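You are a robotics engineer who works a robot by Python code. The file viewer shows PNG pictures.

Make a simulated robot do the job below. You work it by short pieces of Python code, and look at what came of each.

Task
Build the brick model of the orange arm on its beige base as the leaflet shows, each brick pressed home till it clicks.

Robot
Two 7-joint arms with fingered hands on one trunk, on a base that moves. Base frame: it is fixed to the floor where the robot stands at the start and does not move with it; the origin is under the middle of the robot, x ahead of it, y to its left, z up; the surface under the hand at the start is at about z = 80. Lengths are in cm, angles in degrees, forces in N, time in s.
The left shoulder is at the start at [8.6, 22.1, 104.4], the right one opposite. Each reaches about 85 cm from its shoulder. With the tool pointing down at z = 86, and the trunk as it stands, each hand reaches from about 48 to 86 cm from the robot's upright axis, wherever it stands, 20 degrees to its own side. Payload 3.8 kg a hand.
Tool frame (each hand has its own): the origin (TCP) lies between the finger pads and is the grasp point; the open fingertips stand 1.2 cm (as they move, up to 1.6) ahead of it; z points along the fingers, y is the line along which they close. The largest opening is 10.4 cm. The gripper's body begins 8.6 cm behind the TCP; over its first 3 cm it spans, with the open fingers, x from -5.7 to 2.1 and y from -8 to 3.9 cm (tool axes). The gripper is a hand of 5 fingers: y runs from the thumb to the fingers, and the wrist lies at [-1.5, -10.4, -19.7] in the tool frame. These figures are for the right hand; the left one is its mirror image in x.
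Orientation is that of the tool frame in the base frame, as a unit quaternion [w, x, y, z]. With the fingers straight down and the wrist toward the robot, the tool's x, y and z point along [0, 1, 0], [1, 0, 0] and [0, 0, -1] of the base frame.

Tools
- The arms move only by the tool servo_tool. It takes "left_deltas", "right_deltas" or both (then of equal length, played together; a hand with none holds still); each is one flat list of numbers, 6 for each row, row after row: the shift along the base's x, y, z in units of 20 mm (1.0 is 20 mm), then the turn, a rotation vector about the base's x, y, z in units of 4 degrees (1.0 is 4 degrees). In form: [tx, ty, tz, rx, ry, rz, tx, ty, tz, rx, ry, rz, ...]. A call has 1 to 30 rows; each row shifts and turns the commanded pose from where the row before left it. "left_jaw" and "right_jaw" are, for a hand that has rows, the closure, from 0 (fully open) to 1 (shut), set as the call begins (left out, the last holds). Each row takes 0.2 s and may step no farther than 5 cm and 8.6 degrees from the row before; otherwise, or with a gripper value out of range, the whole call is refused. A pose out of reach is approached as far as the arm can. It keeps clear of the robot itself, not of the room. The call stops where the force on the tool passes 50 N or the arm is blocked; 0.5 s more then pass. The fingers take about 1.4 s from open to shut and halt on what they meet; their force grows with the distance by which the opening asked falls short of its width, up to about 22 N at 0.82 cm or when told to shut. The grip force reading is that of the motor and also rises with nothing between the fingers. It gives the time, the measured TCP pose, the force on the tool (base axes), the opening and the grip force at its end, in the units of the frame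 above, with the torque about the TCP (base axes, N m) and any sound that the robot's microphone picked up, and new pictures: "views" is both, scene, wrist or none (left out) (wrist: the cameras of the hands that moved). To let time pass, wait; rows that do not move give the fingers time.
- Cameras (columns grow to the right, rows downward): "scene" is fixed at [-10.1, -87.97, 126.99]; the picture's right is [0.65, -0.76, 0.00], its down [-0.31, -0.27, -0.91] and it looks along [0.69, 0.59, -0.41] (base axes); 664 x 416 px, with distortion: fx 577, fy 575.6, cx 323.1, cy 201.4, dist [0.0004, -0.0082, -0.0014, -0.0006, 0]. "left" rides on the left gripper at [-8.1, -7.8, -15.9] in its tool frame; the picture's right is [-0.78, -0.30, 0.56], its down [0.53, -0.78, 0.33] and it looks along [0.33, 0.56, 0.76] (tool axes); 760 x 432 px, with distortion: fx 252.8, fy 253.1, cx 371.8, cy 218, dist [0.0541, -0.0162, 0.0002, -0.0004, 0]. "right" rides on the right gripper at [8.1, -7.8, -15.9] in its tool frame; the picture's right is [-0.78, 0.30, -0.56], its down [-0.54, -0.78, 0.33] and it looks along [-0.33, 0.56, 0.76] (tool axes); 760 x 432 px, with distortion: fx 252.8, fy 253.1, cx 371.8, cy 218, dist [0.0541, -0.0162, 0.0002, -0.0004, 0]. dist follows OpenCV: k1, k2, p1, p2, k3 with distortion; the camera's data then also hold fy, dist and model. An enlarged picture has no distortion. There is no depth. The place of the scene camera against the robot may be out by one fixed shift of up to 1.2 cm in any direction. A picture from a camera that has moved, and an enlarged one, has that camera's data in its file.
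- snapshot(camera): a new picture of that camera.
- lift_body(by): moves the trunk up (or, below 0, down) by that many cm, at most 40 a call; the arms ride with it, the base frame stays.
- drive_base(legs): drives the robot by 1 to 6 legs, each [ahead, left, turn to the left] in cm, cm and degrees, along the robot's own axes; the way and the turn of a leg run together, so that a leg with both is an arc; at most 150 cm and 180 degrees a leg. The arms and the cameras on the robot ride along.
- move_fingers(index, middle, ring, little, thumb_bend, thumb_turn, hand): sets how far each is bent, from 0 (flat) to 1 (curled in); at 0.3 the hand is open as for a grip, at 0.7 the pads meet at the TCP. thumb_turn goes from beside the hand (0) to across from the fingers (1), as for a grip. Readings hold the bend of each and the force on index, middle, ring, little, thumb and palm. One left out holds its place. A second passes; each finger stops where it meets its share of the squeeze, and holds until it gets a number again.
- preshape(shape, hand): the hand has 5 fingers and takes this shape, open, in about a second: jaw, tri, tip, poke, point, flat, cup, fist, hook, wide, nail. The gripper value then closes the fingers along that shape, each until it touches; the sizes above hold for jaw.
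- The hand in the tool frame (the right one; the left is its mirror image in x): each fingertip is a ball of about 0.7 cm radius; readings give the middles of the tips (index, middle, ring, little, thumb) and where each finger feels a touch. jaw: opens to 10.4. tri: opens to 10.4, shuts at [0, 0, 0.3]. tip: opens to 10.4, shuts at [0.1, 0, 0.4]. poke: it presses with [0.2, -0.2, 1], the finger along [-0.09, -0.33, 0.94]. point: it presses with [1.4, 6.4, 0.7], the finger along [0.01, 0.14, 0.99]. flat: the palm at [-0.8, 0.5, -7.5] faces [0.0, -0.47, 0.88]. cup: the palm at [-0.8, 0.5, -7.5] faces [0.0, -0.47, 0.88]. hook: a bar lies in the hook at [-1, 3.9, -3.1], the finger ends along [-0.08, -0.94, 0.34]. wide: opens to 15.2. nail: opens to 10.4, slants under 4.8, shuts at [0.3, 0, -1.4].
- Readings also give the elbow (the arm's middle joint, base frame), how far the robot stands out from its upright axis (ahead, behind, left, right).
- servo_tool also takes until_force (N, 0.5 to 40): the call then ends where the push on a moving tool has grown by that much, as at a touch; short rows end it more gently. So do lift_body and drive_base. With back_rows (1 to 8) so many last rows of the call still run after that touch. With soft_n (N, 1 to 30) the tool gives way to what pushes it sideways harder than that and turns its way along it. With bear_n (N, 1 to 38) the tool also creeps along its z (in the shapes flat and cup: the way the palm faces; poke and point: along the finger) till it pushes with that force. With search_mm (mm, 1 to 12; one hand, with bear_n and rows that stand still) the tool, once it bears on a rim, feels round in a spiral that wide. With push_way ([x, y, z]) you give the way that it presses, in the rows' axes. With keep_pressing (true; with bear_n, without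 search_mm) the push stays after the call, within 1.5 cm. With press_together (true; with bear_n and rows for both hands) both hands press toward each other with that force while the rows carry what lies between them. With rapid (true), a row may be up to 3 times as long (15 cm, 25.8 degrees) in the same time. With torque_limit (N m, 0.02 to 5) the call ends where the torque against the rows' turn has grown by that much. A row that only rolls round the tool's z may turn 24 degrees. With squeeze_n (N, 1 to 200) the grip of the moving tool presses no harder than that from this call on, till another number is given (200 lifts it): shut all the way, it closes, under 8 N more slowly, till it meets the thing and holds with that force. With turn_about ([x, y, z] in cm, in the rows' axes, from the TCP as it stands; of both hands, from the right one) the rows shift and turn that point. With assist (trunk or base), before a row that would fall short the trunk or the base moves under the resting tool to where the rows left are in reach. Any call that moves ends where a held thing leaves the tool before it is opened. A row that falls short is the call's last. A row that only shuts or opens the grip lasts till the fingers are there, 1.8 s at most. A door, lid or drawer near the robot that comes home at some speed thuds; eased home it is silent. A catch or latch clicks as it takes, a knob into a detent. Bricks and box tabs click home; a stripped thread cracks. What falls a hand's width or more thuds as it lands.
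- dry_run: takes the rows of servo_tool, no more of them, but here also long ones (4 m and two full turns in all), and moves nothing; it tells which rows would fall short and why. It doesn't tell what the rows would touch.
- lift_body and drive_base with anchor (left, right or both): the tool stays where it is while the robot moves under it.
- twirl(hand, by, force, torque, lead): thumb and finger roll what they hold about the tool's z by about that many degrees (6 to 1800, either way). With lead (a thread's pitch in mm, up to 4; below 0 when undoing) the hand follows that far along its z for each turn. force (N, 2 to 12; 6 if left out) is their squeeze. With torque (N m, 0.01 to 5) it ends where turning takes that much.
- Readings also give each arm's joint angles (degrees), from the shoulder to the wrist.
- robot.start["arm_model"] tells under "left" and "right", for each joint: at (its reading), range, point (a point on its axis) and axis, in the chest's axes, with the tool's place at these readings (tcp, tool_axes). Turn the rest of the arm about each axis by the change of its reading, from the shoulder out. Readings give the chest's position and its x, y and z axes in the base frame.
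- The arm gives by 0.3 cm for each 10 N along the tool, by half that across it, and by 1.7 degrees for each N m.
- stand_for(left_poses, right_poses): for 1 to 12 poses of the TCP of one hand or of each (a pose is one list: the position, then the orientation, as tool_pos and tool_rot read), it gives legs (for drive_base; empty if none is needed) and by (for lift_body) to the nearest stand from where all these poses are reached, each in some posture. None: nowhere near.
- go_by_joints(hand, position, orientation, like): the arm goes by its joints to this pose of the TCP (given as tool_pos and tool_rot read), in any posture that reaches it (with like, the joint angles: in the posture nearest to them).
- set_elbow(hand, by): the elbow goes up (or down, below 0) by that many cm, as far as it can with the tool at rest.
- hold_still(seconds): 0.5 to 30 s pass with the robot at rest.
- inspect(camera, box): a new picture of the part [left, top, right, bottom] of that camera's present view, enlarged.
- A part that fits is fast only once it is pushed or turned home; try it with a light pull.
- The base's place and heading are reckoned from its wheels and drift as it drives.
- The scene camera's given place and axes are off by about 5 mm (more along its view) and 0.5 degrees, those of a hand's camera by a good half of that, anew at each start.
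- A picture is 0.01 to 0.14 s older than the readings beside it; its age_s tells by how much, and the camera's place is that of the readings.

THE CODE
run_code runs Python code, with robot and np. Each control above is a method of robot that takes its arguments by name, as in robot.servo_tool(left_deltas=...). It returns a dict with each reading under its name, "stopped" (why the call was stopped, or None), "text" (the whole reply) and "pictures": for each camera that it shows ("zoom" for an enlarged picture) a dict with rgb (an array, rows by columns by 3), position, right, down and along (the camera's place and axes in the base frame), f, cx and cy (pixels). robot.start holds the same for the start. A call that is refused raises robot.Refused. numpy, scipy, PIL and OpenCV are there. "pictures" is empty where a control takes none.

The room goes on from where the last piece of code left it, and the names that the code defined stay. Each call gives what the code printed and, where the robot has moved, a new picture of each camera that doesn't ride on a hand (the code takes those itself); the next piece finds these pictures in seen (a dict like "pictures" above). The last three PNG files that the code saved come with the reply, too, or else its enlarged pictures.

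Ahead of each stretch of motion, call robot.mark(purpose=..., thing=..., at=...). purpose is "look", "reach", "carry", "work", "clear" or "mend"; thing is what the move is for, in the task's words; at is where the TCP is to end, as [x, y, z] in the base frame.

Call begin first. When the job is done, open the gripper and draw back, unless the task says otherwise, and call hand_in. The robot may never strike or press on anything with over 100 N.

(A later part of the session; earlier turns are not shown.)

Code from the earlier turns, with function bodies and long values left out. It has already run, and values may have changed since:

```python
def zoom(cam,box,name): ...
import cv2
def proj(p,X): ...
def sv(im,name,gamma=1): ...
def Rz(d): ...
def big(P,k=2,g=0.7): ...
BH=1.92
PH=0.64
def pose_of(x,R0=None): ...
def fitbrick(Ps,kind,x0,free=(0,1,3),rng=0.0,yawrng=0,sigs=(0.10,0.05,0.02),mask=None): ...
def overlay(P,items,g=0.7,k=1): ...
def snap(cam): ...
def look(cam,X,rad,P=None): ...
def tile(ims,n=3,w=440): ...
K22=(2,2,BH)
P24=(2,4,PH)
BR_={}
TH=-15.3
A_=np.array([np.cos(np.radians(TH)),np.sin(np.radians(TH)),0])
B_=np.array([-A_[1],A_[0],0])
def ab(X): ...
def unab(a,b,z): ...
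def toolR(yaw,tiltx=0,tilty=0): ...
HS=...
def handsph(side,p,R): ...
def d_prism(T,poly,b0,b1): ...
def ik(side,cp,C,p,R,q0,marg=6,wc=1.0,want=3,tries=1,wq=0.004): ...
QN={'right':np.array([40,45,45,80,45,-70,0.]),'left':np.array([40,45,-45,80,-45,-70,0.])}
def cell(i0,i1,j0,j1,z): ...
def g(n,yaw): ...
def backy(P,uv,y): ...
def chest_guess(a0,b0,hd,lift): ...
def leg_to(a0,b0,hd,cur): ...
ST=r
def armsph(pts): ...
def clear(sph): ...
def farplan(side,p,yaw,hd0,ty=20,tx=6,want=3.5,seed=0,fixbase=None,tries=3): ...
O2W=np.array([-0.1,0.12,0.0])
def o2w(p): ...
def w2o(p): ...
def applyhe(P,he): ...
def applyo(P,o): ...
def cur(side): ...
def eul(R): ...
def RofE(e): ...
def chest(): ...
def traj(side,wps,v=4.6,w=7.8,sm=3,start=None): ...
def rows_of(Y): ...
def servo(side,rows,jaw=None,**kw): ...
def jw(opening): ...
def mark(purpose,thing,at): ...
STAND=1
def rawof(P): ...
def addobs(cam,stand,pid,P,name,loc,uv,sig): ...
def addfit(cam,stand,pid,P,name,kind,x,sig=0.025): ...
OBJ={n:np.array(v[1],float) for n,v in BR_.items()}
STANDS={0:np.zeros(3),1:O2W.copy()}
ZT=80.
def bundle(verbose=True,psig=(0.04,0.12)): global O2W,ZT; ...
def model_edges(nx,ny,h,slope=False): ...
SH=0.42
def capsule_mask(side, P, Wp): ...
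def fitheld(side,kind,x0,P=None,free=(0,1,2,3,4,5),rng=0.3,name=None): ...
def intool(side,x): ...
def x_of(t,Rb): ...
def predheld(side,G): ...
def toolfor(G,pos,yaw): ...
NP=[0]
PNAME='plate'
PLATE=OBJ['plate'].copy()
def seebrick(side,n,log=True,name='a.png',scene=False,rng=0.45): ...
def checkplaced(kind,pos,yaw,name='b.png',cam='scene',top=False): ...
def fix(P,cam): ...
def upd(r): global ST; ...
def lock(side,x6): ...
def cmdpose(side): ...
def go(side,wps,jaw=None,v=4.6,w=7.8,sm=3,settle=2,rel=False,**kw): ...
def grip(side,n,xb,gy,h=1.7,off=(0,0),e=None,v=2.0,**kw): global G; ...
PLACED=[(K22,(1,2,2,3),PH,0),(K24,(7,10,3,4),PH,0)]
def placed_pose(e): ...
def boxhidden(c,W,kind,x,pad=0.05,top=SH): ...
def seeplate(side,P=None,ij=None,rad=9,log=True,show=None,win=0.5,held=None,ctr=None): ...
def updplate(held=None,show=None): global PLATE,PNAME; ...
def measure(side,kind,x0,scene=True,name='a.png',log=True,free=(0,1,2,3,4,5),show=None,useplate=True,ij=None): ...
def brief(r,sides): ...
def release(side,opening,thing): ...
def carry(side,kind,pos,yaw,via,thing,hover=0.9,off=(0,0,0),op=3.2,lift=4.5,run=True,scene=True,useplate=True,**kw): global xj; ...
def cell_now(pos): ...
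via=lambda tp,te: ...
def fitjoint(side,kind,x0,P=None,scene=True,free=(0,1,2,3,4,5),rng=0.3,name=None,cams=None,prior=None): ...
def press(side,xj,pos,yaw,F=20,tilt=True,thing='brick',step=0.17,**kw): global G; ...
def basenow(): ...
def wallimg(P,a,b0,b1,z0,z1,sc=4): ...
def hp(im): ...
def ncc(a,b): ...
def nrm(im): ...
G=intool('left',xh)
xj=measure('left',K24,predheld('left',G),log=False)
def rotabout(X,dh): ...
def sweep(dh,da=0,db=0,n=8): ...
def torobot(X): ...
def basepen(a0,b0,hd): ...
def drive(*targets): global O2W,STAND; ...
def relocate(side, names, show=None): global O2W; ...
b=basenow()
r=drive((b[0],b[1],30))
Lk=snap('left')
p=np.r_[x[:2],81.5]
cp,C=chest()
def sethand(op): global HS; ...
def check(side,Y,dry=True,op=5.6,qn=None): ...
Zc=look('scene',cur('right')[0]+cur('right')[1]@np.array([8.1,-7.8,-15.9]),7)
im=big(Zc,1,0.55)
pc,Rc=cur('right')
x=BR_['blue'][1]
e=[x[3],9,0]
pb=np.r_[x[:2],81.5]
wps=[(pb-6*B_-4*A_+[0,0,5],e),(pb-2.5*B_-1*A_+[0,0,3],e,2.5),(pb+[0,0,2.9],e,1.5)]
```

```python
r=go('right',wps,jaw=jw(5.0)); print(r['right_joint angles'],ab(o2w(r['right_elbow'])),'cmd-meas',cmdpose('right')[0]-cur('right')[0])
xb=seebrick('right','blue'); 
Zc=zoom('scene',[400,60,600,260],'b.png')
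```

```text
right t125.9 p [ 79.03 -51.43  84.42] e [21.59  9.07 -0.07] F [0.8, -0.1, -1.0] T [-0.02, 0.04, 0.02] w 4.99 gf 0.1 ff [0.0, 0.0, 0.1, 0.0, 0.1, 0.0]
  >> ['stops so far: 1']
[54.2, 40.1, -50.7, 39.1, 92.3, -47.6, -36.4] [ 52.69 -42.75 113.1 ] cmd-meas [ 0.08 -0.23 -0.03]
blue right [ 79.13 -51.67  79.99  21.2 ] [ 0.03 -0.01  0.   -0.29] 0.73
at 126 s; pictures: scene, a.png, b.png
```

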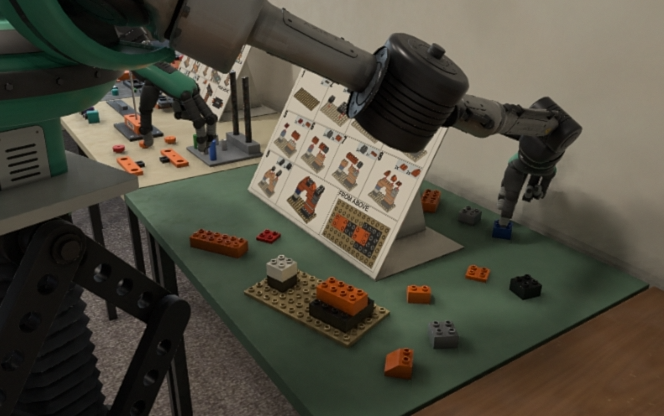

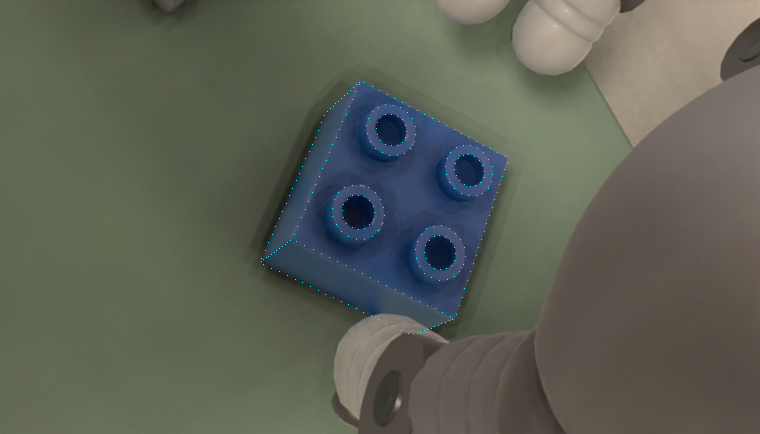

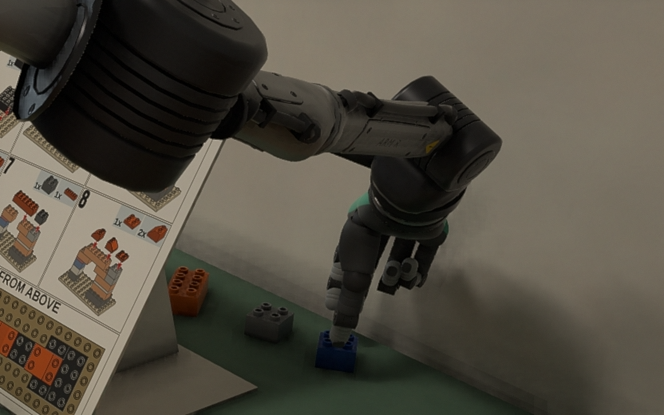

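```python
def brief(r,sides):
    for s in sides:
        p,R=cur(s); print(s,'t%.1f'%r['time'],'p',p,'e',eul(R),'F',r[s+'_ft_force'],'T',r[s+'_torque'],'w',r[s+'_gripper_width'],'gf',r[s+'_grip_force'],'ff',r[s+'_finger forces'])
    ex=[l[:160] for l in r['text'].split('\n') if not any(l.startswith(k) for k in('time','left_','right_','trunk','robot x','stands','chest','left joints allow','right joints allow','stops so far'))]
    if r['stopped'] or ex: print('  >>',ex)
def carry(side,kind,pos,yaw,via,thing,hover=0.9,off=(0,0,0),op=3.2,lift=4.5,run=True,scene=True,useplate=True,qn=None,vl=3,**kw):
    global xj
    tp,te=toolfor(G,np.array(pos)+[0,0,SH+hover]+off,yaw); p,R=cur(side)
    wps=([(p+[0,0,lift],eul(R),vl)] if lift else [])+via(tp,te)+[(tp+[0,0,2.2],te,3.8),(tp,te,1.5)]
    print('hover',tp,te); ok=check(side,traj(side,wps),op=op,qn=qn)
    if not run or not ok: print('NOT RUN'); return None
    mark('carry',thing,tp-[0,0,SH+hover]-off)
    r=go(side,wps,settle=3,**kw); print(r[side+'_joint angles'],'cmd-meas',cmdpose(side)[0]-cur(side)[0])
    xj=measure(side,kind,predheld(side,G),scene=scene,useplate=useplate); print('pred',predheld(side,G),'target',pos,PLATE[3]); return r
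r=grip('right','blue',xb,None,h=1.58,e=[xb[3],9,0],off=(0.05,0),v=1.5)
xh,s=fitjoint('right',K22,xb,scene=True,name='b.png'); print(xh,s); G=intool('right',xh); 
PLATE[:]=OBJ[PNAME]; updplate()
p,R=cur('right'); e=eul(R)
via=lambda tp,te:[(p-3*B_-1*A_+[0,0,3],e,2.5),(p-9*B_-6*A_+[0,0,5],e),(unab(60,-40,90),te+[-25,0,0]),(tp+[1,-5,3],te)]
if r['right_gripper_width']>1.5: r=carry('right',K22,cell(1,2,2,3,PH+2*BH),PLATE[3]+90,via,'blue 2x2 brick',lift=2.6,vl=1.5,scene=False,useplate=False)
```

```text
right t127.5 p [ 79.1  -51.64  81.45] e [21.02  9.14 -0.12] F [-0.3, -0.5, 0.6] T [-0.02, 0.0, -0.01] w 4.99 gf 0.1 ff [0.0, 0.0, 0.1, 0.1, 0.1, 0.0]
right t129.2 p [ 79.09 -51.65  81.46] e [21.02  8.98 -0.09] F [0.3, 0.0, -0.5] T [-0.03, -0.06, 0.01] w 2.34 gf 22.2 ff [10.6, 9.1, 0.0, 0.0, 19.7, 0.0]
[[1.03, 1.75, 0.41], [-0.75, 1.88, 0.37], [-2.57, -0.71, -6.18], [-3.59, -0.81, -6.66], [0.0, -2.29, 0.31]] [[0.92, 1.29, 0.36], [-0.83, 1.33, 0.37], None, None, [-0.01, -1.78, 0.24]]
G [-0.26  0.04  1.45]
[ 79.04 -51.73  79.85  24.82  -0.44  -0.26] [0.7  0.63]
plate scene 30 / 31 0.19 [ 41.33 -41.07  80.03   0.76   0.    -0.  ]
plate moved [-0.04 -0.04  0.   -0.03]
plate scene 31 / 31 0.19 [ 41.33 -41.07  80.03   0.75  -0.01   0.  ]
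hover [ 41.21 -34.59  87.4 ] [86.95  9.48 -0.  ]
rows 19 hand clr 1.7 at row 3 sph 20; arm clr 7.4 at 0; ikerr 0.0; q_end [-17.  36.   1. 126.  71. -89. -56.] elbow [ 29. -51. 103.]
every row is in reach
right t133.9 p [ 41.08 -34.61  87.45] e [87.01  9.29  0.25] F [1.1, 0.4, -0.8] T [-0.01, 0.01, 0.0] w 2.26 gf 22.6 ff [12.3, 8.5, 0.1, 0.1, 20.6, 0.0]
[13.9, 78.8, -45.8, 126.5, 96.0, -49.3, -51.2] cmd-meas [ 0.14 -0.03 -0.04]
plate right 28 / 30 0.13 [ 41.5  -40.95  80.05   0.74  -0.2    0.06]
held [ 40.93 -35.08  86.    89.18   0.2   -0.9 ] [0.76]
pred [ 41.12 -34.69  85.84  90.81  -0.26  -0.18] target [ 41.25 -34.67  84.47] 0.7559893569487449
at 134 s; pictures: scene, b.png, a.png
```

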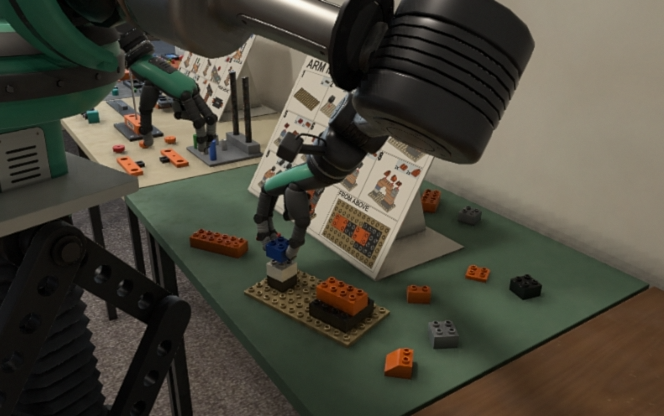

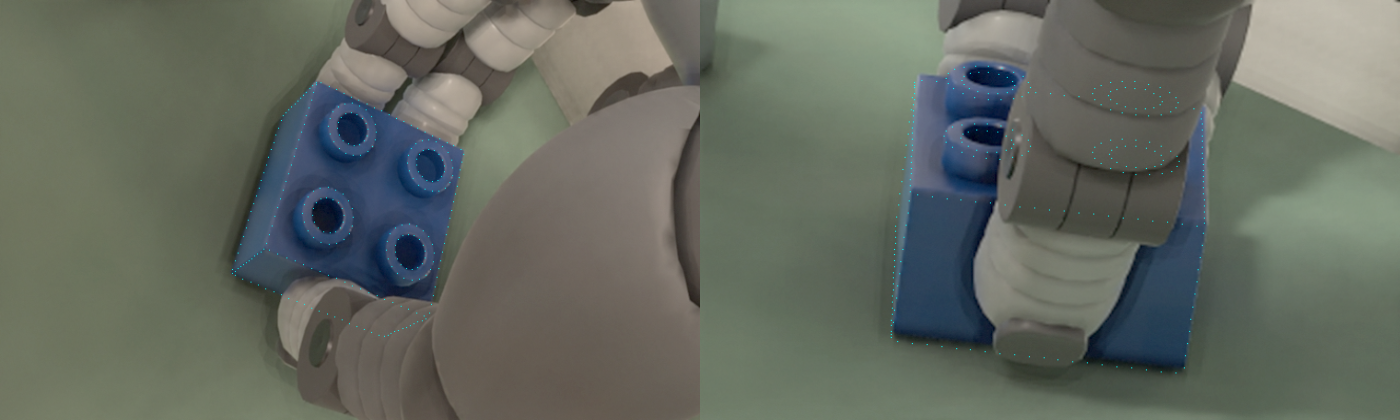

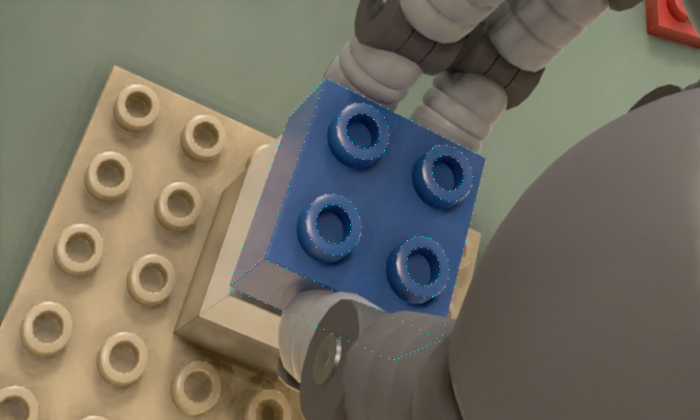

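```python
xj=measure('right',K22,xj,name='b.png'); tgt=cell(1,2,2,3,PH+2*BH); print(tgt)
if np.abs(xj[:2]-tgt[:2]).max()<0.7:
    r=press('right',xj,tgt,PLATE[3]+90,F=20,thing='blue 2x2 brick')
    xj=measure('right',K22,predheld('right',G),log=False); print(cell(1,2,2,3,PH+2*BH),PLATE)
```

```text
plate scene 30 / 31 0.19 [ 41.33 -41.07  80.03   0.75  -0.02   0.  ]
plate moved [-0.   -0.    0.   -0.01]
plate right 28 / 30 0.14 [ 41.5  -40.95  80.06   0.75  -0.21   0.07]
held [ 40.94 -35.08  85.97  89.37  -0.22  -1.2 ] [0.75 0.77]
[ 41.24 -34.67  84.47]
corr [ 0.33  0.41 -1.5 ] [ 1.38  1.21 -0.16] cmd-meas [ 0.14 -0.03 -0.04]
right t136.8 p [ 41.55 -34.25  86.17] e [88.38 10.55  0.16] F [-0.6, 0.1, 2.3] T [0.02, 0.04, 0.05] w 2.31 gf 22.2 ff [11.0, 10.1, 0.0, 0.0, 20.8, 0.0]
  >> ["stopped in row 12 (right hand): the force on the tool changed by as much as was asked; the commanded pose now lies on the row's line, as far along as the tool g"]
pred [ 41.39 -34.72  84.69  90.75  -0.06   0.05] target [ 41.24 -34.67  84.47] no click
plate scene 30 / 31 0.19 [ 41.34 -41.06  80.03   0.08  -0.01   0.01]
plate moved [ 0.01  0.02  0.   -0.67]
plate scene 29 / 31 0.19 [ 41.34 -41.06  80.03   0.09  -0.01   0.01]
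plate right 30 / 30 0.18 [ 41.54 -40.92  79.94   0.05  -0.27  -0.01]
held [ 41.35 -34.69  84.79  89.59   0.03   0.24] [0.75 0.77]
[ 41.33 -34.66  84.47] [ 41.34 -41.06  79.99   0.08]
at 137 s; pictures: scene, b.png, a.png
```

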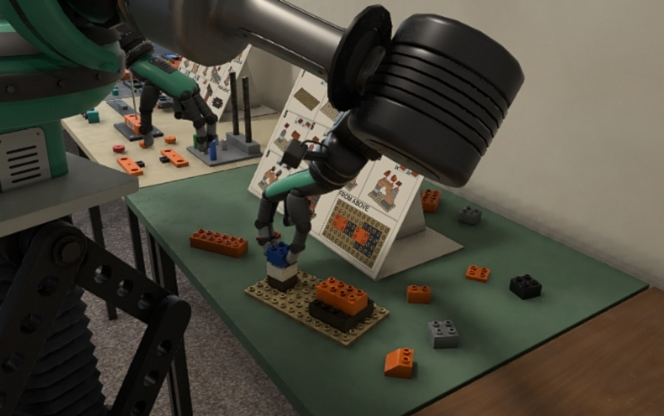

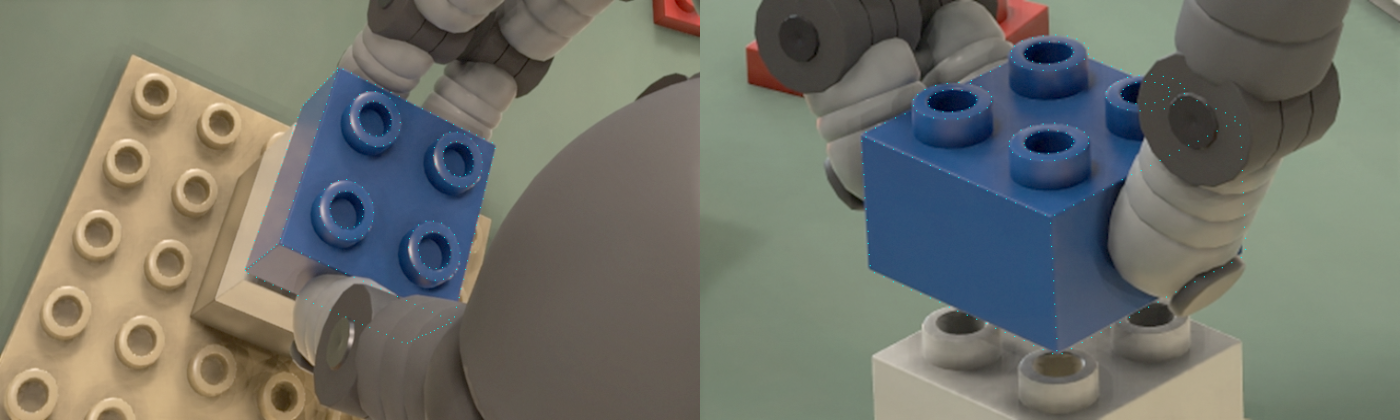

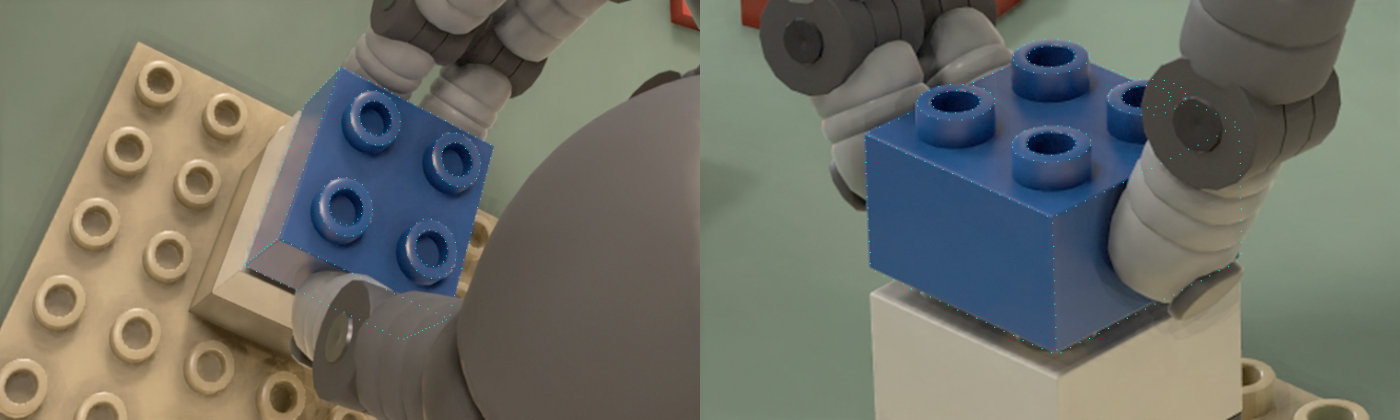

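```python
def repress(side,F,depth=1.6,step=0.14):
    n=int(np.ceil(depth/step)); r=servo(side,np.tile([0,0,-depth/n/2,0,0,0],(n,1)),until_force=F); print('pred',predheld(side,G),'CLICK' if 'click' in r['text'] else 'no click'); return r
G=intool('right',xj)
r=repress('right',26)
xj=measure('right',K22,predheld('right',G),log=False); print(cell(1,2,2,3,PH+2*BH),PLATE)
```

```text
right t139.5 p [ 41.63 -34.13  85.61] e [88.37 10.33  0.04] F [0.9, -1.5, 24.7] T [-0.13, 0.05, 0.05] w 2.46 gf 21.7 ff [11.5, 11.8, 0.0, 0.0, 25.1, 0.0]
  >> ['heard: click']
pred [ 41.44 -34.57  84.22  89.58   0.14   0.01] CLICK
plate scene 30 / 31 0.2 [ 41.33 -41.06  80.03   0.09  -0.01   0.01]
plate moved [-0.01 -0.    0.    0.01]
plate right 28 / 30 0.16 [ 41.45 -40.9   80.11   0.05  -0.33   0.04]
held [ 41.35 -34.7   84.45  89.74  -0.11  -0.3 ] [0.75 0.76]
[ 41.32 -34.66  84.47] [ 41.33 -41.06  79.99   0.09]
at 139 s; pictures: scene, a.png
```

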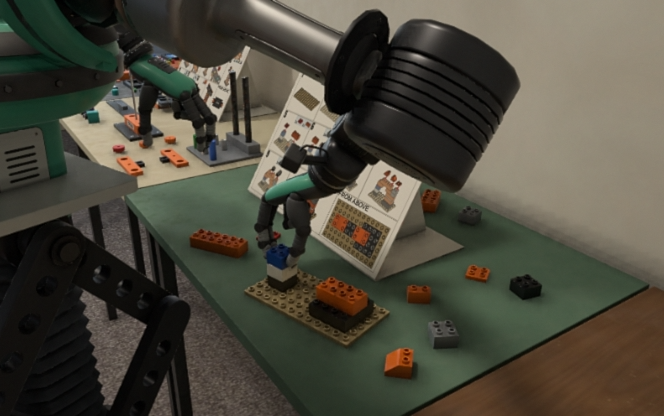

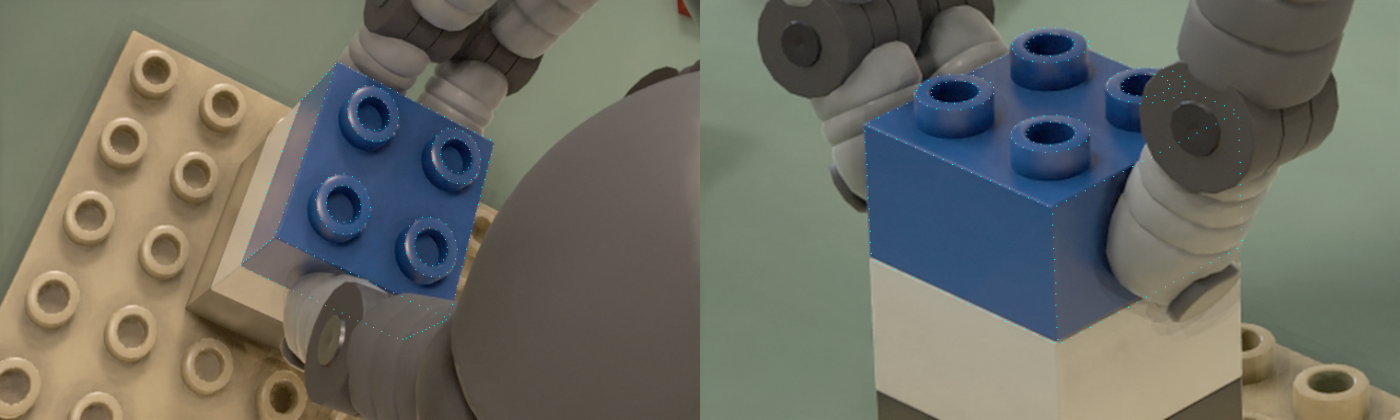

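```python
PLACED.append((K22,(1,2,2,3),PH+2*BH,0))
r=release('right',5.0,'blue 2x2 brick')
def fromrobot(x,y,z):
    b=basenow(); return unab(b[0],b[1],0)+Rz(b[2]+TH)@np.array([x,y,z])
p,R=cur('right'); hdw=basenow()[2]+TH
WP=fromrobot(42,-36,119); print(ab(WP))
wps=[(p+[0,0,4],eul(R),2.5),(unab(58,-32,100),[65,5,0]),(WP,[hdw+20,0,0])]
ok=check('right',traj('right',wps))
if ok:
    mark('clear','blue 2x2 brick',WP); r=go('right',wps,settle=0); print(ab(o2w(r['right_elbow'])),r['right_joint angles'])
updplate(); checkplaced(K22,cell(1,2,2,3,PH+2*BH),PLATE[3])
x=BR_['wplate'][1]; sethand(4.4)
for fb in [(17,-6,-35,20),(17,-6,-45,20),(17,-10,-45,20),(17,-2,-40,20)]:
    xx,txt=farplan('left',np.r_[x[:2],81.0],x[3],0,ty=0,tx=0,fixbase=fb,tries=2); print(txt)
```

```text
cmd-meas [-0.2  -0.05 -0.99]
right t140.2 p [ 41.6  -34.19  85.77] e [88.26 10.44  0.05] F [1.3, 1.0, 5.3] T [-0.04, 0.01, 0.04] w 2.35 gf 22.2 ff [10.9, 11.2, 0.0, 0.1, 21.5, 0.1]
right t142.8 p [ 41.62 -34.2   85.78] e [88.26 10.44  0.05] F [0.7, 0.7, 0.0] T [-0.01, -0.01, 0.0] w 5.01 gf 0.1 ff [0.0, 0.1, 0.0, 0.1, 0.0, 0.1]
[ 70.77 -33.05 119.  ]
rows 13 hand clr 8.3 at row 10 sph 1; arm clr 15.2 at 0; ikerr 0.0; q_end [ 31. 103. -13. 116. 106. -62.   3.] elbow [ 38. -60. 133.]
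every row is in reach
cmd-meas [-0.2   0.01 -0.22]
right t145.8 p [ 59.63 -50.55 118.93] e [24.43  0.1   0.06] F [-0.4, 0.7, -1.3] T [0.02, -0.02, -0.01] w 5.01 gf 0.0 ff [0.1, 0.0, 0.1, 0.0, 0.0, 0.1]
[ 34.84 -55.01 144.35] [15.5, 129.9, -14.1, 115.3, 135.3, -40.4, -13.8]
plate scene 30 / 31 0.18 [ 41.33 -41.06  80.03   0.07  -0.01  -0.  ]
plate moved [-0.   -0.    0.   -0.02]
placed dz 0.02 score 0.80
err 0.0/0.0 arm 3.7 hand 4.4(20) base [ 17.  -6. -35.  20.] tilt y0 x-0 q [ 22.  54.  -8.  40.  94. -58. -73.] elbow [ 52.  25. 111.] wrist [ 83.  28. 101.]
err 0.0/0.0 arm 3.6 hand 4.4(20) base [ 17.  -6. -45.  20.] tilt y-0 x-0 q [ -9.  60.  13.  49. 104. -55. -73.] elbow [ 53.  26. 112.] wrist [ 83.  28. 101.]
err 0.0/0.0 arm 4.8 hand 4.4(20) base [ 17. -10. -45.  20.] tilt y0 x0 q [ -4.  59.  17.  39. 102. -61. -81.] elbow [ 53.  21. 112.] wrist [ 83.  28. 101.]
err 0.0/0.0 arm 3.5 hand 4.4(20) base [ 17.  -2. -40.  20.] tilt y0 x0 q [ 21.  72. -45.  52. 133. -40. -73.] elbow [ 55.  31. 117.] wrist [ 83.  28. 101.]
at 146 s; pictures: scene, b.png
```

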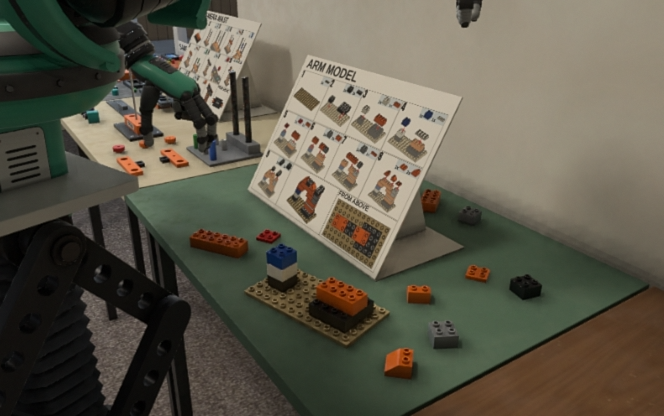

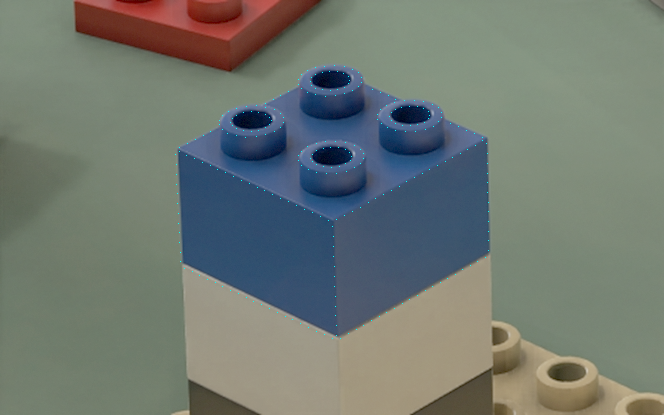

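```python
b=basenow(); sweep(-42-b[2],17-b[0],-8-b[1])
mark('reach','white 2x4 plate',np.r_[BR_['wplate'][1][:2],80.5])
r=drive((17,-8,-42)); print([l for l in r['text'].split('\n') if l.startswith(('stands','stop'))])
Lk=snap('left');Rk=snap('right'); sv(Lk['rgb'],'a.png',0.6); sv(Rk['rgb'],'b.png',0.6)
```

```text
[('left', np.float64(12.7), array([ 41.5, -22.4,  97.3])), ('right', np.float64(11.6), array([ 24.2, -62.9, 118.9]))]
legs [[ -3.3   4.9 -61.6]] base [ 16.87  -8.38 -42.9 ]
left t149.0 p [ 33.81 -33.15  97.32] e [-122.2     0.05    0.25] F [1.0, 0.8, 0.0] T [-0.02, 0.04, 0.02] w 7.83 gf 0.1 ff [0.0, 0.0, 0.0, 0.0, 0.0, 0.1]
right t149.0 p [  5.71 -67.09 118.86] e [-38.06   0.31  -0.15] F [0.2, -0.3, -0.4] T [-0.02, 0.02, 0.0] w 5.01 gf 0.1 ff [0.1, 0.0, 0.0, 0.0, 0.1, 0.0]
  >> ['the trunk leant on something, up to 15 N']
['stands out: [49.0, 35.8, 53.1, 52.4]', 'stops so far: 1']
at 149 s; pictures: scene, a.png, b.png
```

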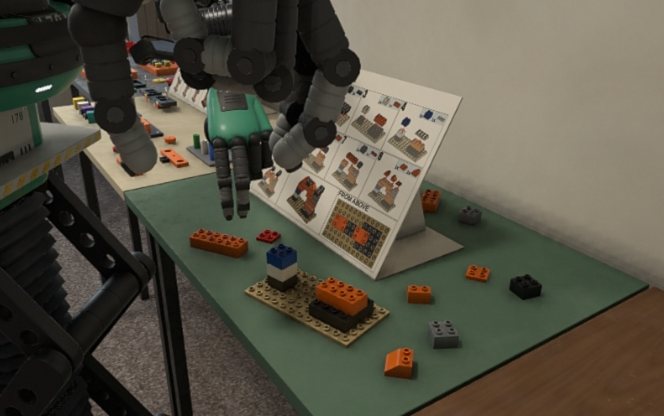

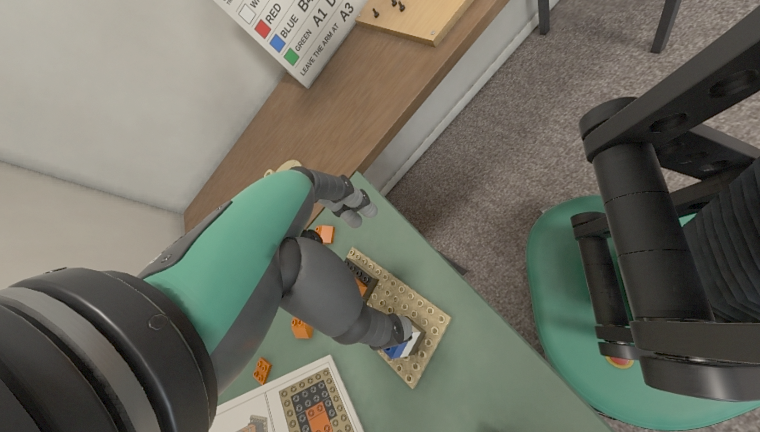

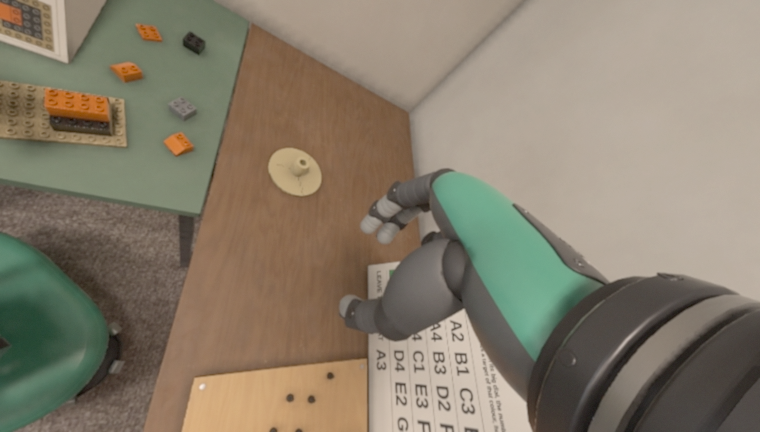

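```python
r=upd(robot.hold_still(seconds=0.5)); print([l for l in r['text'].split('\n') if not l.startswith(('left_','right_'))])
updplate()
relocate('right',['oplate','greyA','slopeA','slopeB']); 
xs=seeplate('right'); 
Sx=snap('scene')
for n in ['or6','red','slopeA','oplate','greyB']:
    kind,x0=BR_[n]; Z=look('scene',x0[:3]+[0,0,1],2+kind[1]*0.7,Sx); x,s=fitbrick(Z,kind,x0,sigs=(0.05,0.02)); print(n,x-x0,round(s,2))
bundle(); PLATE[:]=OBJ[PNAME]; print(basenow())
Zk=fix(zoom('scene',[0,120,300,416],'c.png'),'scene'); sv(big(Zk,2,0.45),'c.png')
```

```text
['time: 149.5', 'the trunk leant on something, up to 9 N', 'trunk travel left (down, up): [-33.4, 12.2]', 'robot x, y, heading: [13.88, -12.85, -58.3]', 'stands out: [49.0, 35.8, 53.1, 52.4]', 'chest position: [12.96, -10.99, 126.23]', 'chest axes: [[0.5235, -0.851, -0.0406], [0.8518, 0.5239, 0.001], [0.0204, -0.0351, 0.9992]]', 'stops so far: 1']
plate scene 29 / 31 0.17 [ 41.34 -41.06  80.02   0.07  -0.01   0.  ]
plate moved [0.   0.01 0.   0.  ]
oplate [0.24 0.21 0.   0.17] 0.76
greyA [0.25 0.16 0.   0.31] 0.69
slopeA [ 0.25  0.15  0.   -0.02] 0.76
slopeB [0.24 0.18 0.   0.07] 0.72
plate right 20 / 23 0.31 [ 41.59 -40.88  79.96   0.17  -0.11  -0.01]
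or6 [-0.01  0.    0.    0.1 ] 0.82
red [-0.01 -0.    0.    0.12] 0.83
slopeA [0.02 0.01 0.   0.02] 0.81
oplate [0.   0.01 0.   0.13] 0.83
greyB [0.   0.01 0.   0.04] 0.71
left [-0.02  0.17  0.01 -0.01 -0.07  0.1 ] sd [0.07 0.05 0.09 0.08 0.08 0.07]
right [ 0.17  0.11  0.04 -0.17 -0.03 -0.14] sd [0.07 0.05 0.09 0.06 0.06 0.06]
scene [-0.73 -0.34  0.62  0.04 -0.08 -0.09] sd [0.11 0.11 0.07 0.01 0.07 0.03]
ZT 79.96 sd 0.12 O2W [0.   0.17 0.02] rms 0.30 max 1.07 [] plate [ 40.53 -40.71  79.96  -0.98]
[ 16.73  -8.58 -42.98]
at 150 s; pictures: scene, c.png
```

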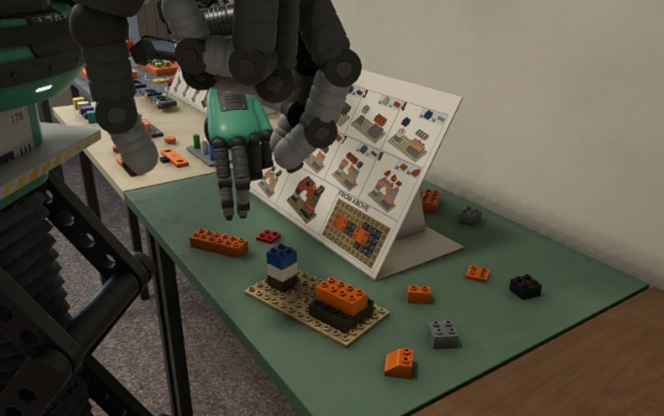

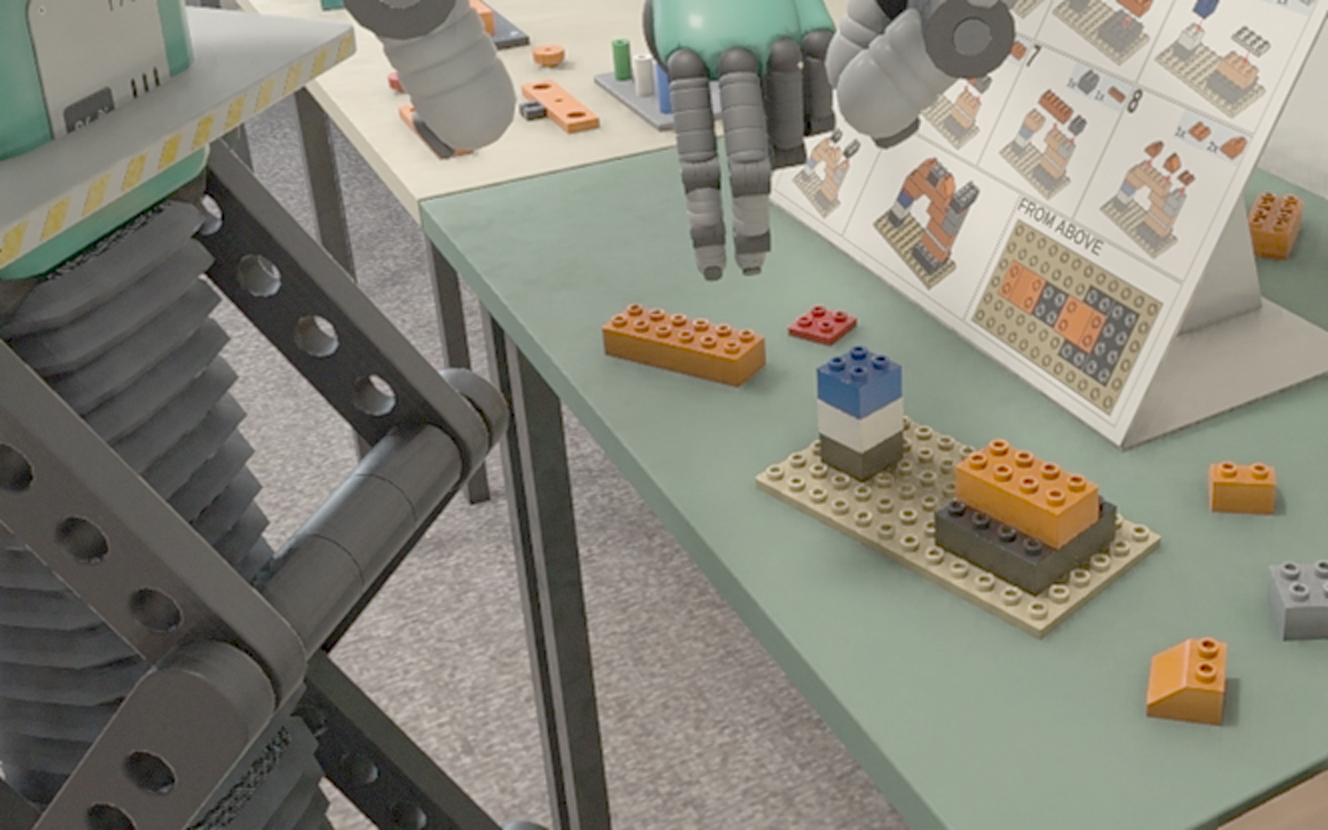

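```python
def basepen(a0,b0,hd):
    h=np.radians(hd); sup=16*abs(np.cos(h))+16.5*abs(np.sin(h))
    return [max(0,a0+sup-38),max(0,35-np.hypot(a0-43,b0+46.8)),max(0,35-np.hypot(a0-44,b0-22))]
mark('mend','trunk against the table',cur('left')[0]-1.9*A_+4*B_)
r=drive((14.8,-4.5,-43)); 
r=upd(robot.hold_still(seconds=0.5)); print([l for l in r['text'].split('\n') if not l.startswith(('left_','right_'))])
relocate('right',['oplate','greyA','slopeA','slopeB']); bundle(); PLATE[:]=OBJ[PNAME]; print(basenow(),ab(chest()[0]))
for n in BR_:
    if n in OBJ: BR_[n][1]=OBJ[n].copy()
```

```text
legs [[-4.2  1.7 -0. ]] base [ 15.21  -3.92 -43.28]
left t151.0 p [ 32.75 -28.74  97.48] e [-122.4     0.08    0.14] F [0.9, -0.3, 1.0] T [-0.02, 0.0, 0.04] w 7.83 gf 0.0 ff [0.1, 0.1, 0.1, 0.1, 0.1, 0.0]
right t151.0 p [  4.61 -62.49 119.07] e [-38.14   0.1    0.21] F [0.1, 0.2, 0.9] T [0.0, 0.01, -0.02] w 5.01 gf 0.1 ff [0.1, 0.0, 0.1, 0.0, 0.0, 0.0]
  >> ['the trunk leant on something, up to 10 N']
['time: 151.6', 'trunk travel left (down, up): [-33.4, 12.2]', 'robot x, y, heading: [13.65, -8.01, -58.6]', 'stands out: [49.0, 38.8, 53.2, 52.2]', 'chest position: [12.4, -6.43, 126.35]', 'chest axes: [[0.5218, -0.8521, -0.0401], [0.8528, 0.5223, -0.0003], [0.0213, -0.0341, 0.9992]]', 'stops so far: 1']
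oplate [ 0.05  0.02  0.   -0.04] 0.76
greyA [ 0.02 -0.01  0.    0.21] 0.69
slopeA [ 0.   -0.01  0.   -0.12] 0.76
slopeB [ 0.02  0.    0.   -0.09] 0.71
left [-0.02  0.17  0.01 -0.01 -0.07  0.1 ] sd [0.07 0.05 0.09 0.08 0.08 0.07]
right [ 0.17  0.1   0.04 -0.18 -0.03 -0.15] sd [0.07 0.05 0.09 0.06 0.06 0.06]
scene [-0.73 -0.34  0.62  0.04 -0.08 -0.09] sd [0.11 0.11 0.07 0.01 0.07 0.03]
ZT 79.96 sd 0.12 O2W [ 0.1   0.18 -0.08] rms 0.29 max 1.07 [] plate [ 40.53 -40.71  79.96  -0.98]
[ 15.36  -3.88 -43.38] [ 13.74  -2.68 126.35]
at 152 s; pictures: scene, 563_zoom.png, 564_zoom.png, 565_zoom.png
```

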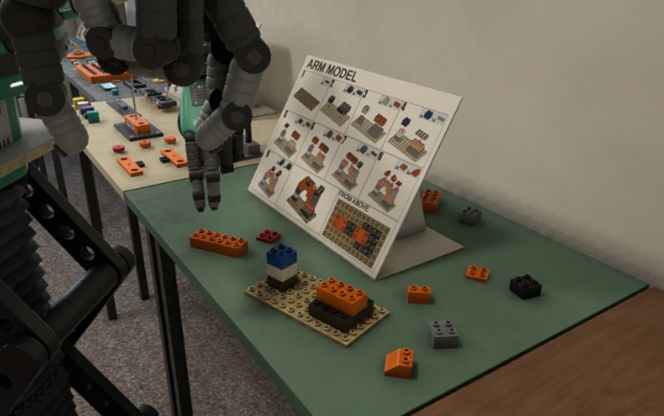

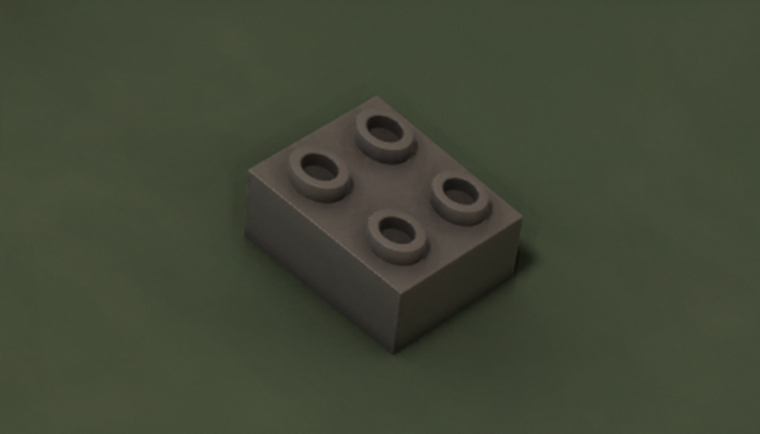

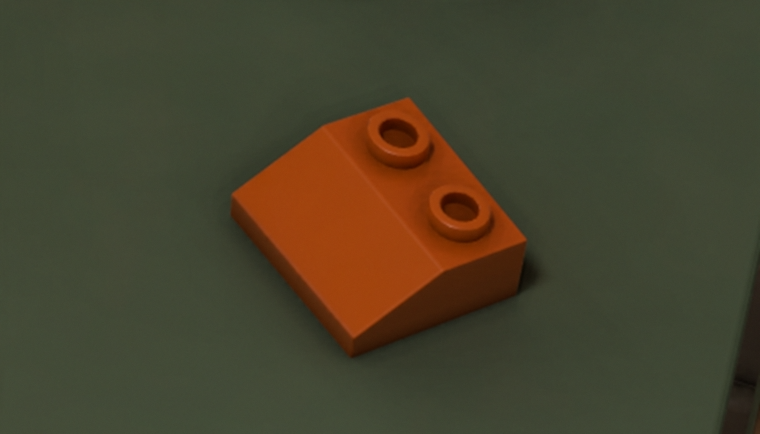

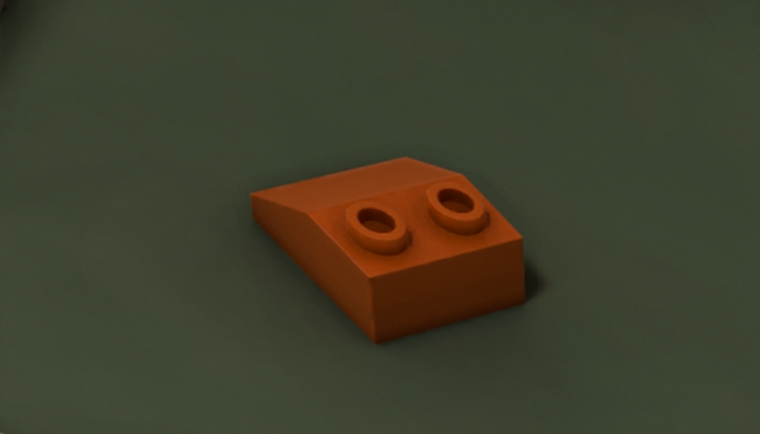

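```python
x=BR_['wplate'][1]; gy=x[3]; pw=np.r_[x[:2],85.5]
wps=[(unab(55,-2,97),-100),(unab(66,22,97),gy),(unab(81,22,91),gy),(pw+[0,0,1.5],gy,3),(pw,gy,2)]
ok=check('left',traj('left',wps+[(pw-[0,0,5.5],gy)]),op=5.0,qn=np.array([20,55,-10,50,95,-58,-73.]))
if ok:
    mark('reach','white 2x4 plate',np.r_[x[:2],80.4])
    r=upd(robot.preshape(shape='nail',hand='left')); print(r['left_fingertips'])
    r=go('left',wps,jaw=jw(4.3)); print(r['left_fingertips'],r['left_joint angles'],ab(o2w(r['left_elbow'])))
    xb=seebrick('left','wplate'); sv(snap('left')['rgb'],'b.png',0.7)
    p,R=cur('left'); Z=look('left',p,4.5); im=big(Z,1)
    for t in np.array(ST['left_fingertips'])[[0,1,4]]:
        X=R@t+p; u=proj(Z,X)[0]; cv2.circle(im,(int(u[0]),int(u[1])),int(0.7*Z['f']/((X-Z['position'])@Z['along'])),(0,255,255),1)
    sv(im,'c.png')
```

```text
rows 22 hand clr 1.9 at row 13 sph 3; arm clr 4.2 at 21; ikerr 2.5; q_end [ 30.  71. -61.  38. 150. -45. -85.] elbow [ 55.  26. 116.]
left hand would fall short: row 1, 2, 3, 4, 5, 6, 7, 8, 9, 10, 11, 12 (row 1: joint 4 at its end (1 is at the shoulder); short by 0.8 cm and 1.0 degrees; another posture of the arm reaches the last pose; with assist the robot looks for a place from which the rows are in reach)
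at 152 s; pictures: scene
```

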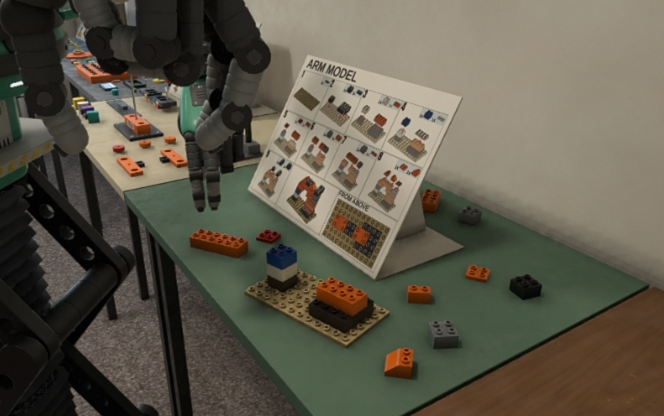

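```python
wps=[(unab(52,-16,94),-108),(unab(60,0,93.5),-88),(unab(66,22.5,95),gy),(unab(81,22,91),gy),(pw+[0,0,1.5],gy,3),(pw,gy,2)]
ok=check('left',traj('left',wps+[(pw-[0,0,5.5],gy)]),op=5.0,qn=np.array([20,55,-10,50,95,-58,-73.]))
if ok:
    mark('reach','white 2x4 plate',np.r_[x[:2],80.4])
    r=upd(robot.preshape(shape='nail',hand='left')); print(r['left_fingertips'])
    r=go('left',wps,jaw=jw(4.3)); print(r['left_fingertips'],r['left_joint angles'],ab(o2w(r['left_elbow'])))
    xb=seebrick('left','wplate'); sv(snap('left')['rgb'],'b.png',0.7)
    p,R=cur('left'); Z=look('left',p,4.5); im=big(Z,1)
    for t in np.array(ST['left_fingertips'])[[0,1,4]]:
        X=R@t+p; u=proj(Z,X)[0]; cv2.circle(im,(int(u[0]),int(u[1])),int(0.7*Z['f']/((X-Z['position'])@Z['along'])),(0,255,255),1)
    sv(im,'c.png')
```

```text
rows 23 hand clr 1.6 at row 13 sph 4; arm clr 4.2 at 22; ikerr 0.4; q_end [ 31.  71. -61.  38. 150. -45. -85.] elbow [ 55.  25. 116.]
every row is in reach
[[-0.03, 5.88, 0.15], [0.93, -0.32, -4.21], [2.46, -0.74, -5.65], [3.63, -0.8, -6.19], [-0.01, -5.88, 0.2]]
left t157.6 p [89.81 -5.55 85.45] e [-71.89   0.13   0.1 ] F [0.5, 0.1, 0.1] T [-0.01, -0.02, -0.01] w 4.21 gf 0.1 ff [0.1, 0.0, 0.1, 0.0, 0.1, 0.0]
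[[-0.1, 2.9, -1.38], [0.89, -0.42, -4.71], [2.51, -0.71, -5.52], [3.71, -0.81, -6.18], [-0.07, -2.91, -1.49]] [73.2, 82.3, -114.4, 51.7, 165.0, -40.7, -84.6] [ 55.46  27.6  122.81]
wplate left [ 89.72  -5.12  79.96 -71.97] [ 0.02  0.28  0.   -0.09] 0.83
at 158 s; pictures: scene, a.png, b.png, c.png
```

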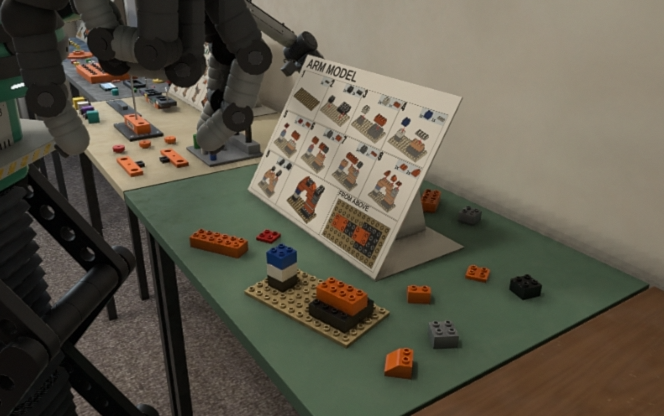

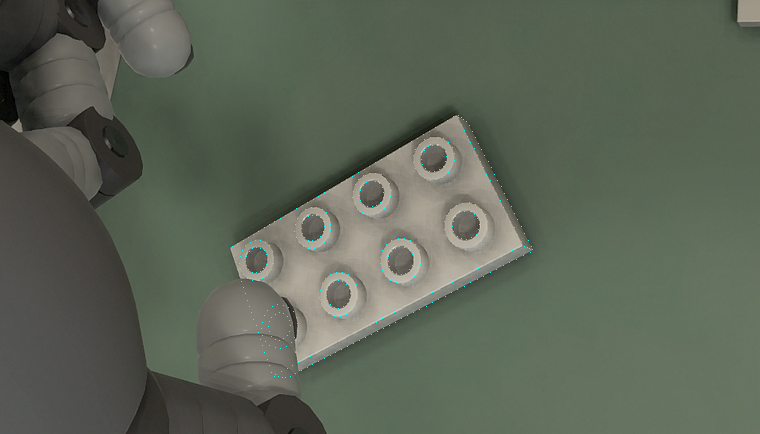

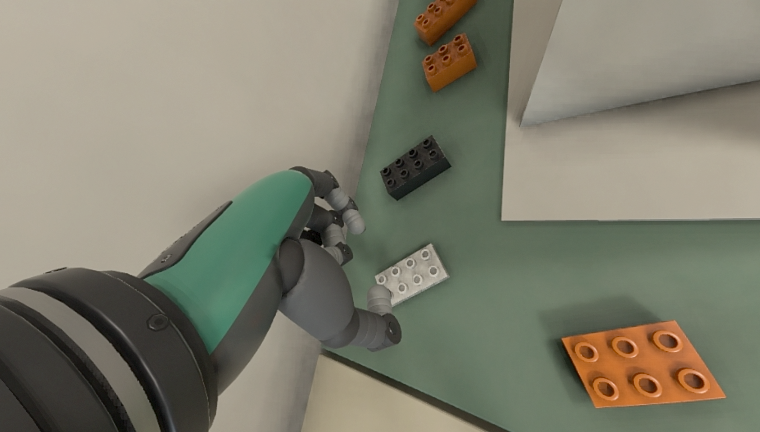

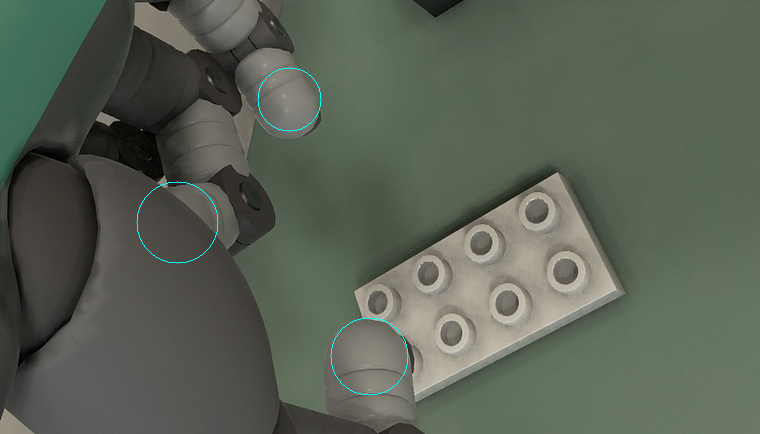

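```python
def nailgrip(side,xb,gy,thing):
    global G
    tips=np.array(ST[side+'_fingertips']); mid=(tips[0]+tips[4])/2; R=toolR(gy); c=np.r_[xb[:2],0]-R[:,0]*mid[0]-R[:,1]*mid[1]; zt=ZT+0.75+mid[2]
    if not check(side,traj(side,[(c+[0,0,zt],gy)]),op=4.4): return None
    r=go(side,[(c+[0,0,zt+1.4],gy,2.0)],sm=2,settle=1)
    r=go(side,[(c+[0,0,zt-0.7],gy,0.25)],sm=1,settle=0,until_force=3); print('expected z',zt,r[side+'_fingertips'],r.get(side+'_touch'))
    if not r['stopped']: print('no touch'); return None
    r=servo(side,np.zeros(6),jaw=1,squeeze_n=5,bear_n=3); print(r[side+'_fingertips'],r.get(side+'_touch'))
    return r
r=nailgrip('left',xb,xb[3],'white 2x4 plate')
xh,s=fitjoint('left',P24,xb,scene=False,name='a.png'); print(xh,s,xb)
Z=look('left',xb[:3],4); sv(big(Z,2,0.8),'b.png')
```

```text
rows 4 hand clr 3.6 at row 0 sph 20; arm clr 4.0 at 3; ikerr 0.0; q_end [ 34.  70. -68.  35. 155. -46. -88.] elbow [ 56.  25. 116.]
every row is in reach
left t158.8 p [89.69 -5.06 80.48] e [-71.89   0.     0.  ] F [0.0, 0.3, -0.2] T [0.04, 0.01, 0.01] w 4.21 gf 0.1 ff [0.1, 0.1, 0.0, 0.1, 0.0, 0.0]
left t160.9 p [89.82 -5.13 79.38] e [-71.89   0.11  -0.02] F [-1.2, -0.7, 1.8] T [-0.09, -0.03, -0.04] w 4.21 gf 0.0 ff [1.7, 0.1, 0.0, 0.0, 0.1, 0.0]
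  >> ["stopped in row 8 (left hand): the force on the tool changed by as much as was asked; the commanded pose now lies on the row's line, as far along as the tool got"]
expected z 79.27503366577761 [[-0.16, 2.79, -1.43], [0.89, -0.42, -4.71], [2.51, -0.71, -5.52], [3.71, -0.81, -6.18], [-0.07, -2.91, -1.49]] [[-0.53, 2.43, -0.61], None, None, None, None]
left t162.9 p [89.73 -4.93 79.42] e [-71.89  -0.02  -0.11] F [0.8, 0.4, 3.8] T [-0.02, -0.03, 0.02] w 2.71 gf 5.4 ff [6.5, 0.1, 0.1, 0.0, 7.1, 0.0]
[[-0.24, 1.99, -1.41], [0.89, -0.46, -5.61], [2.46, -0.63, -6.34], [3.63, -0.63, -6.82], [-0.16, -2.23, -1.46]] [[-0.13, 1.51, -0.97], None, None, None, [-0.03, -1.75, -1.08]]
[ 89.65  -5.01  79.94 -72.63  -0.46  -0.37] [0.69] [ 89.72  -5.12  79.96 -71.97]
at 163 s; pictures: scene, a.png, b.png
```

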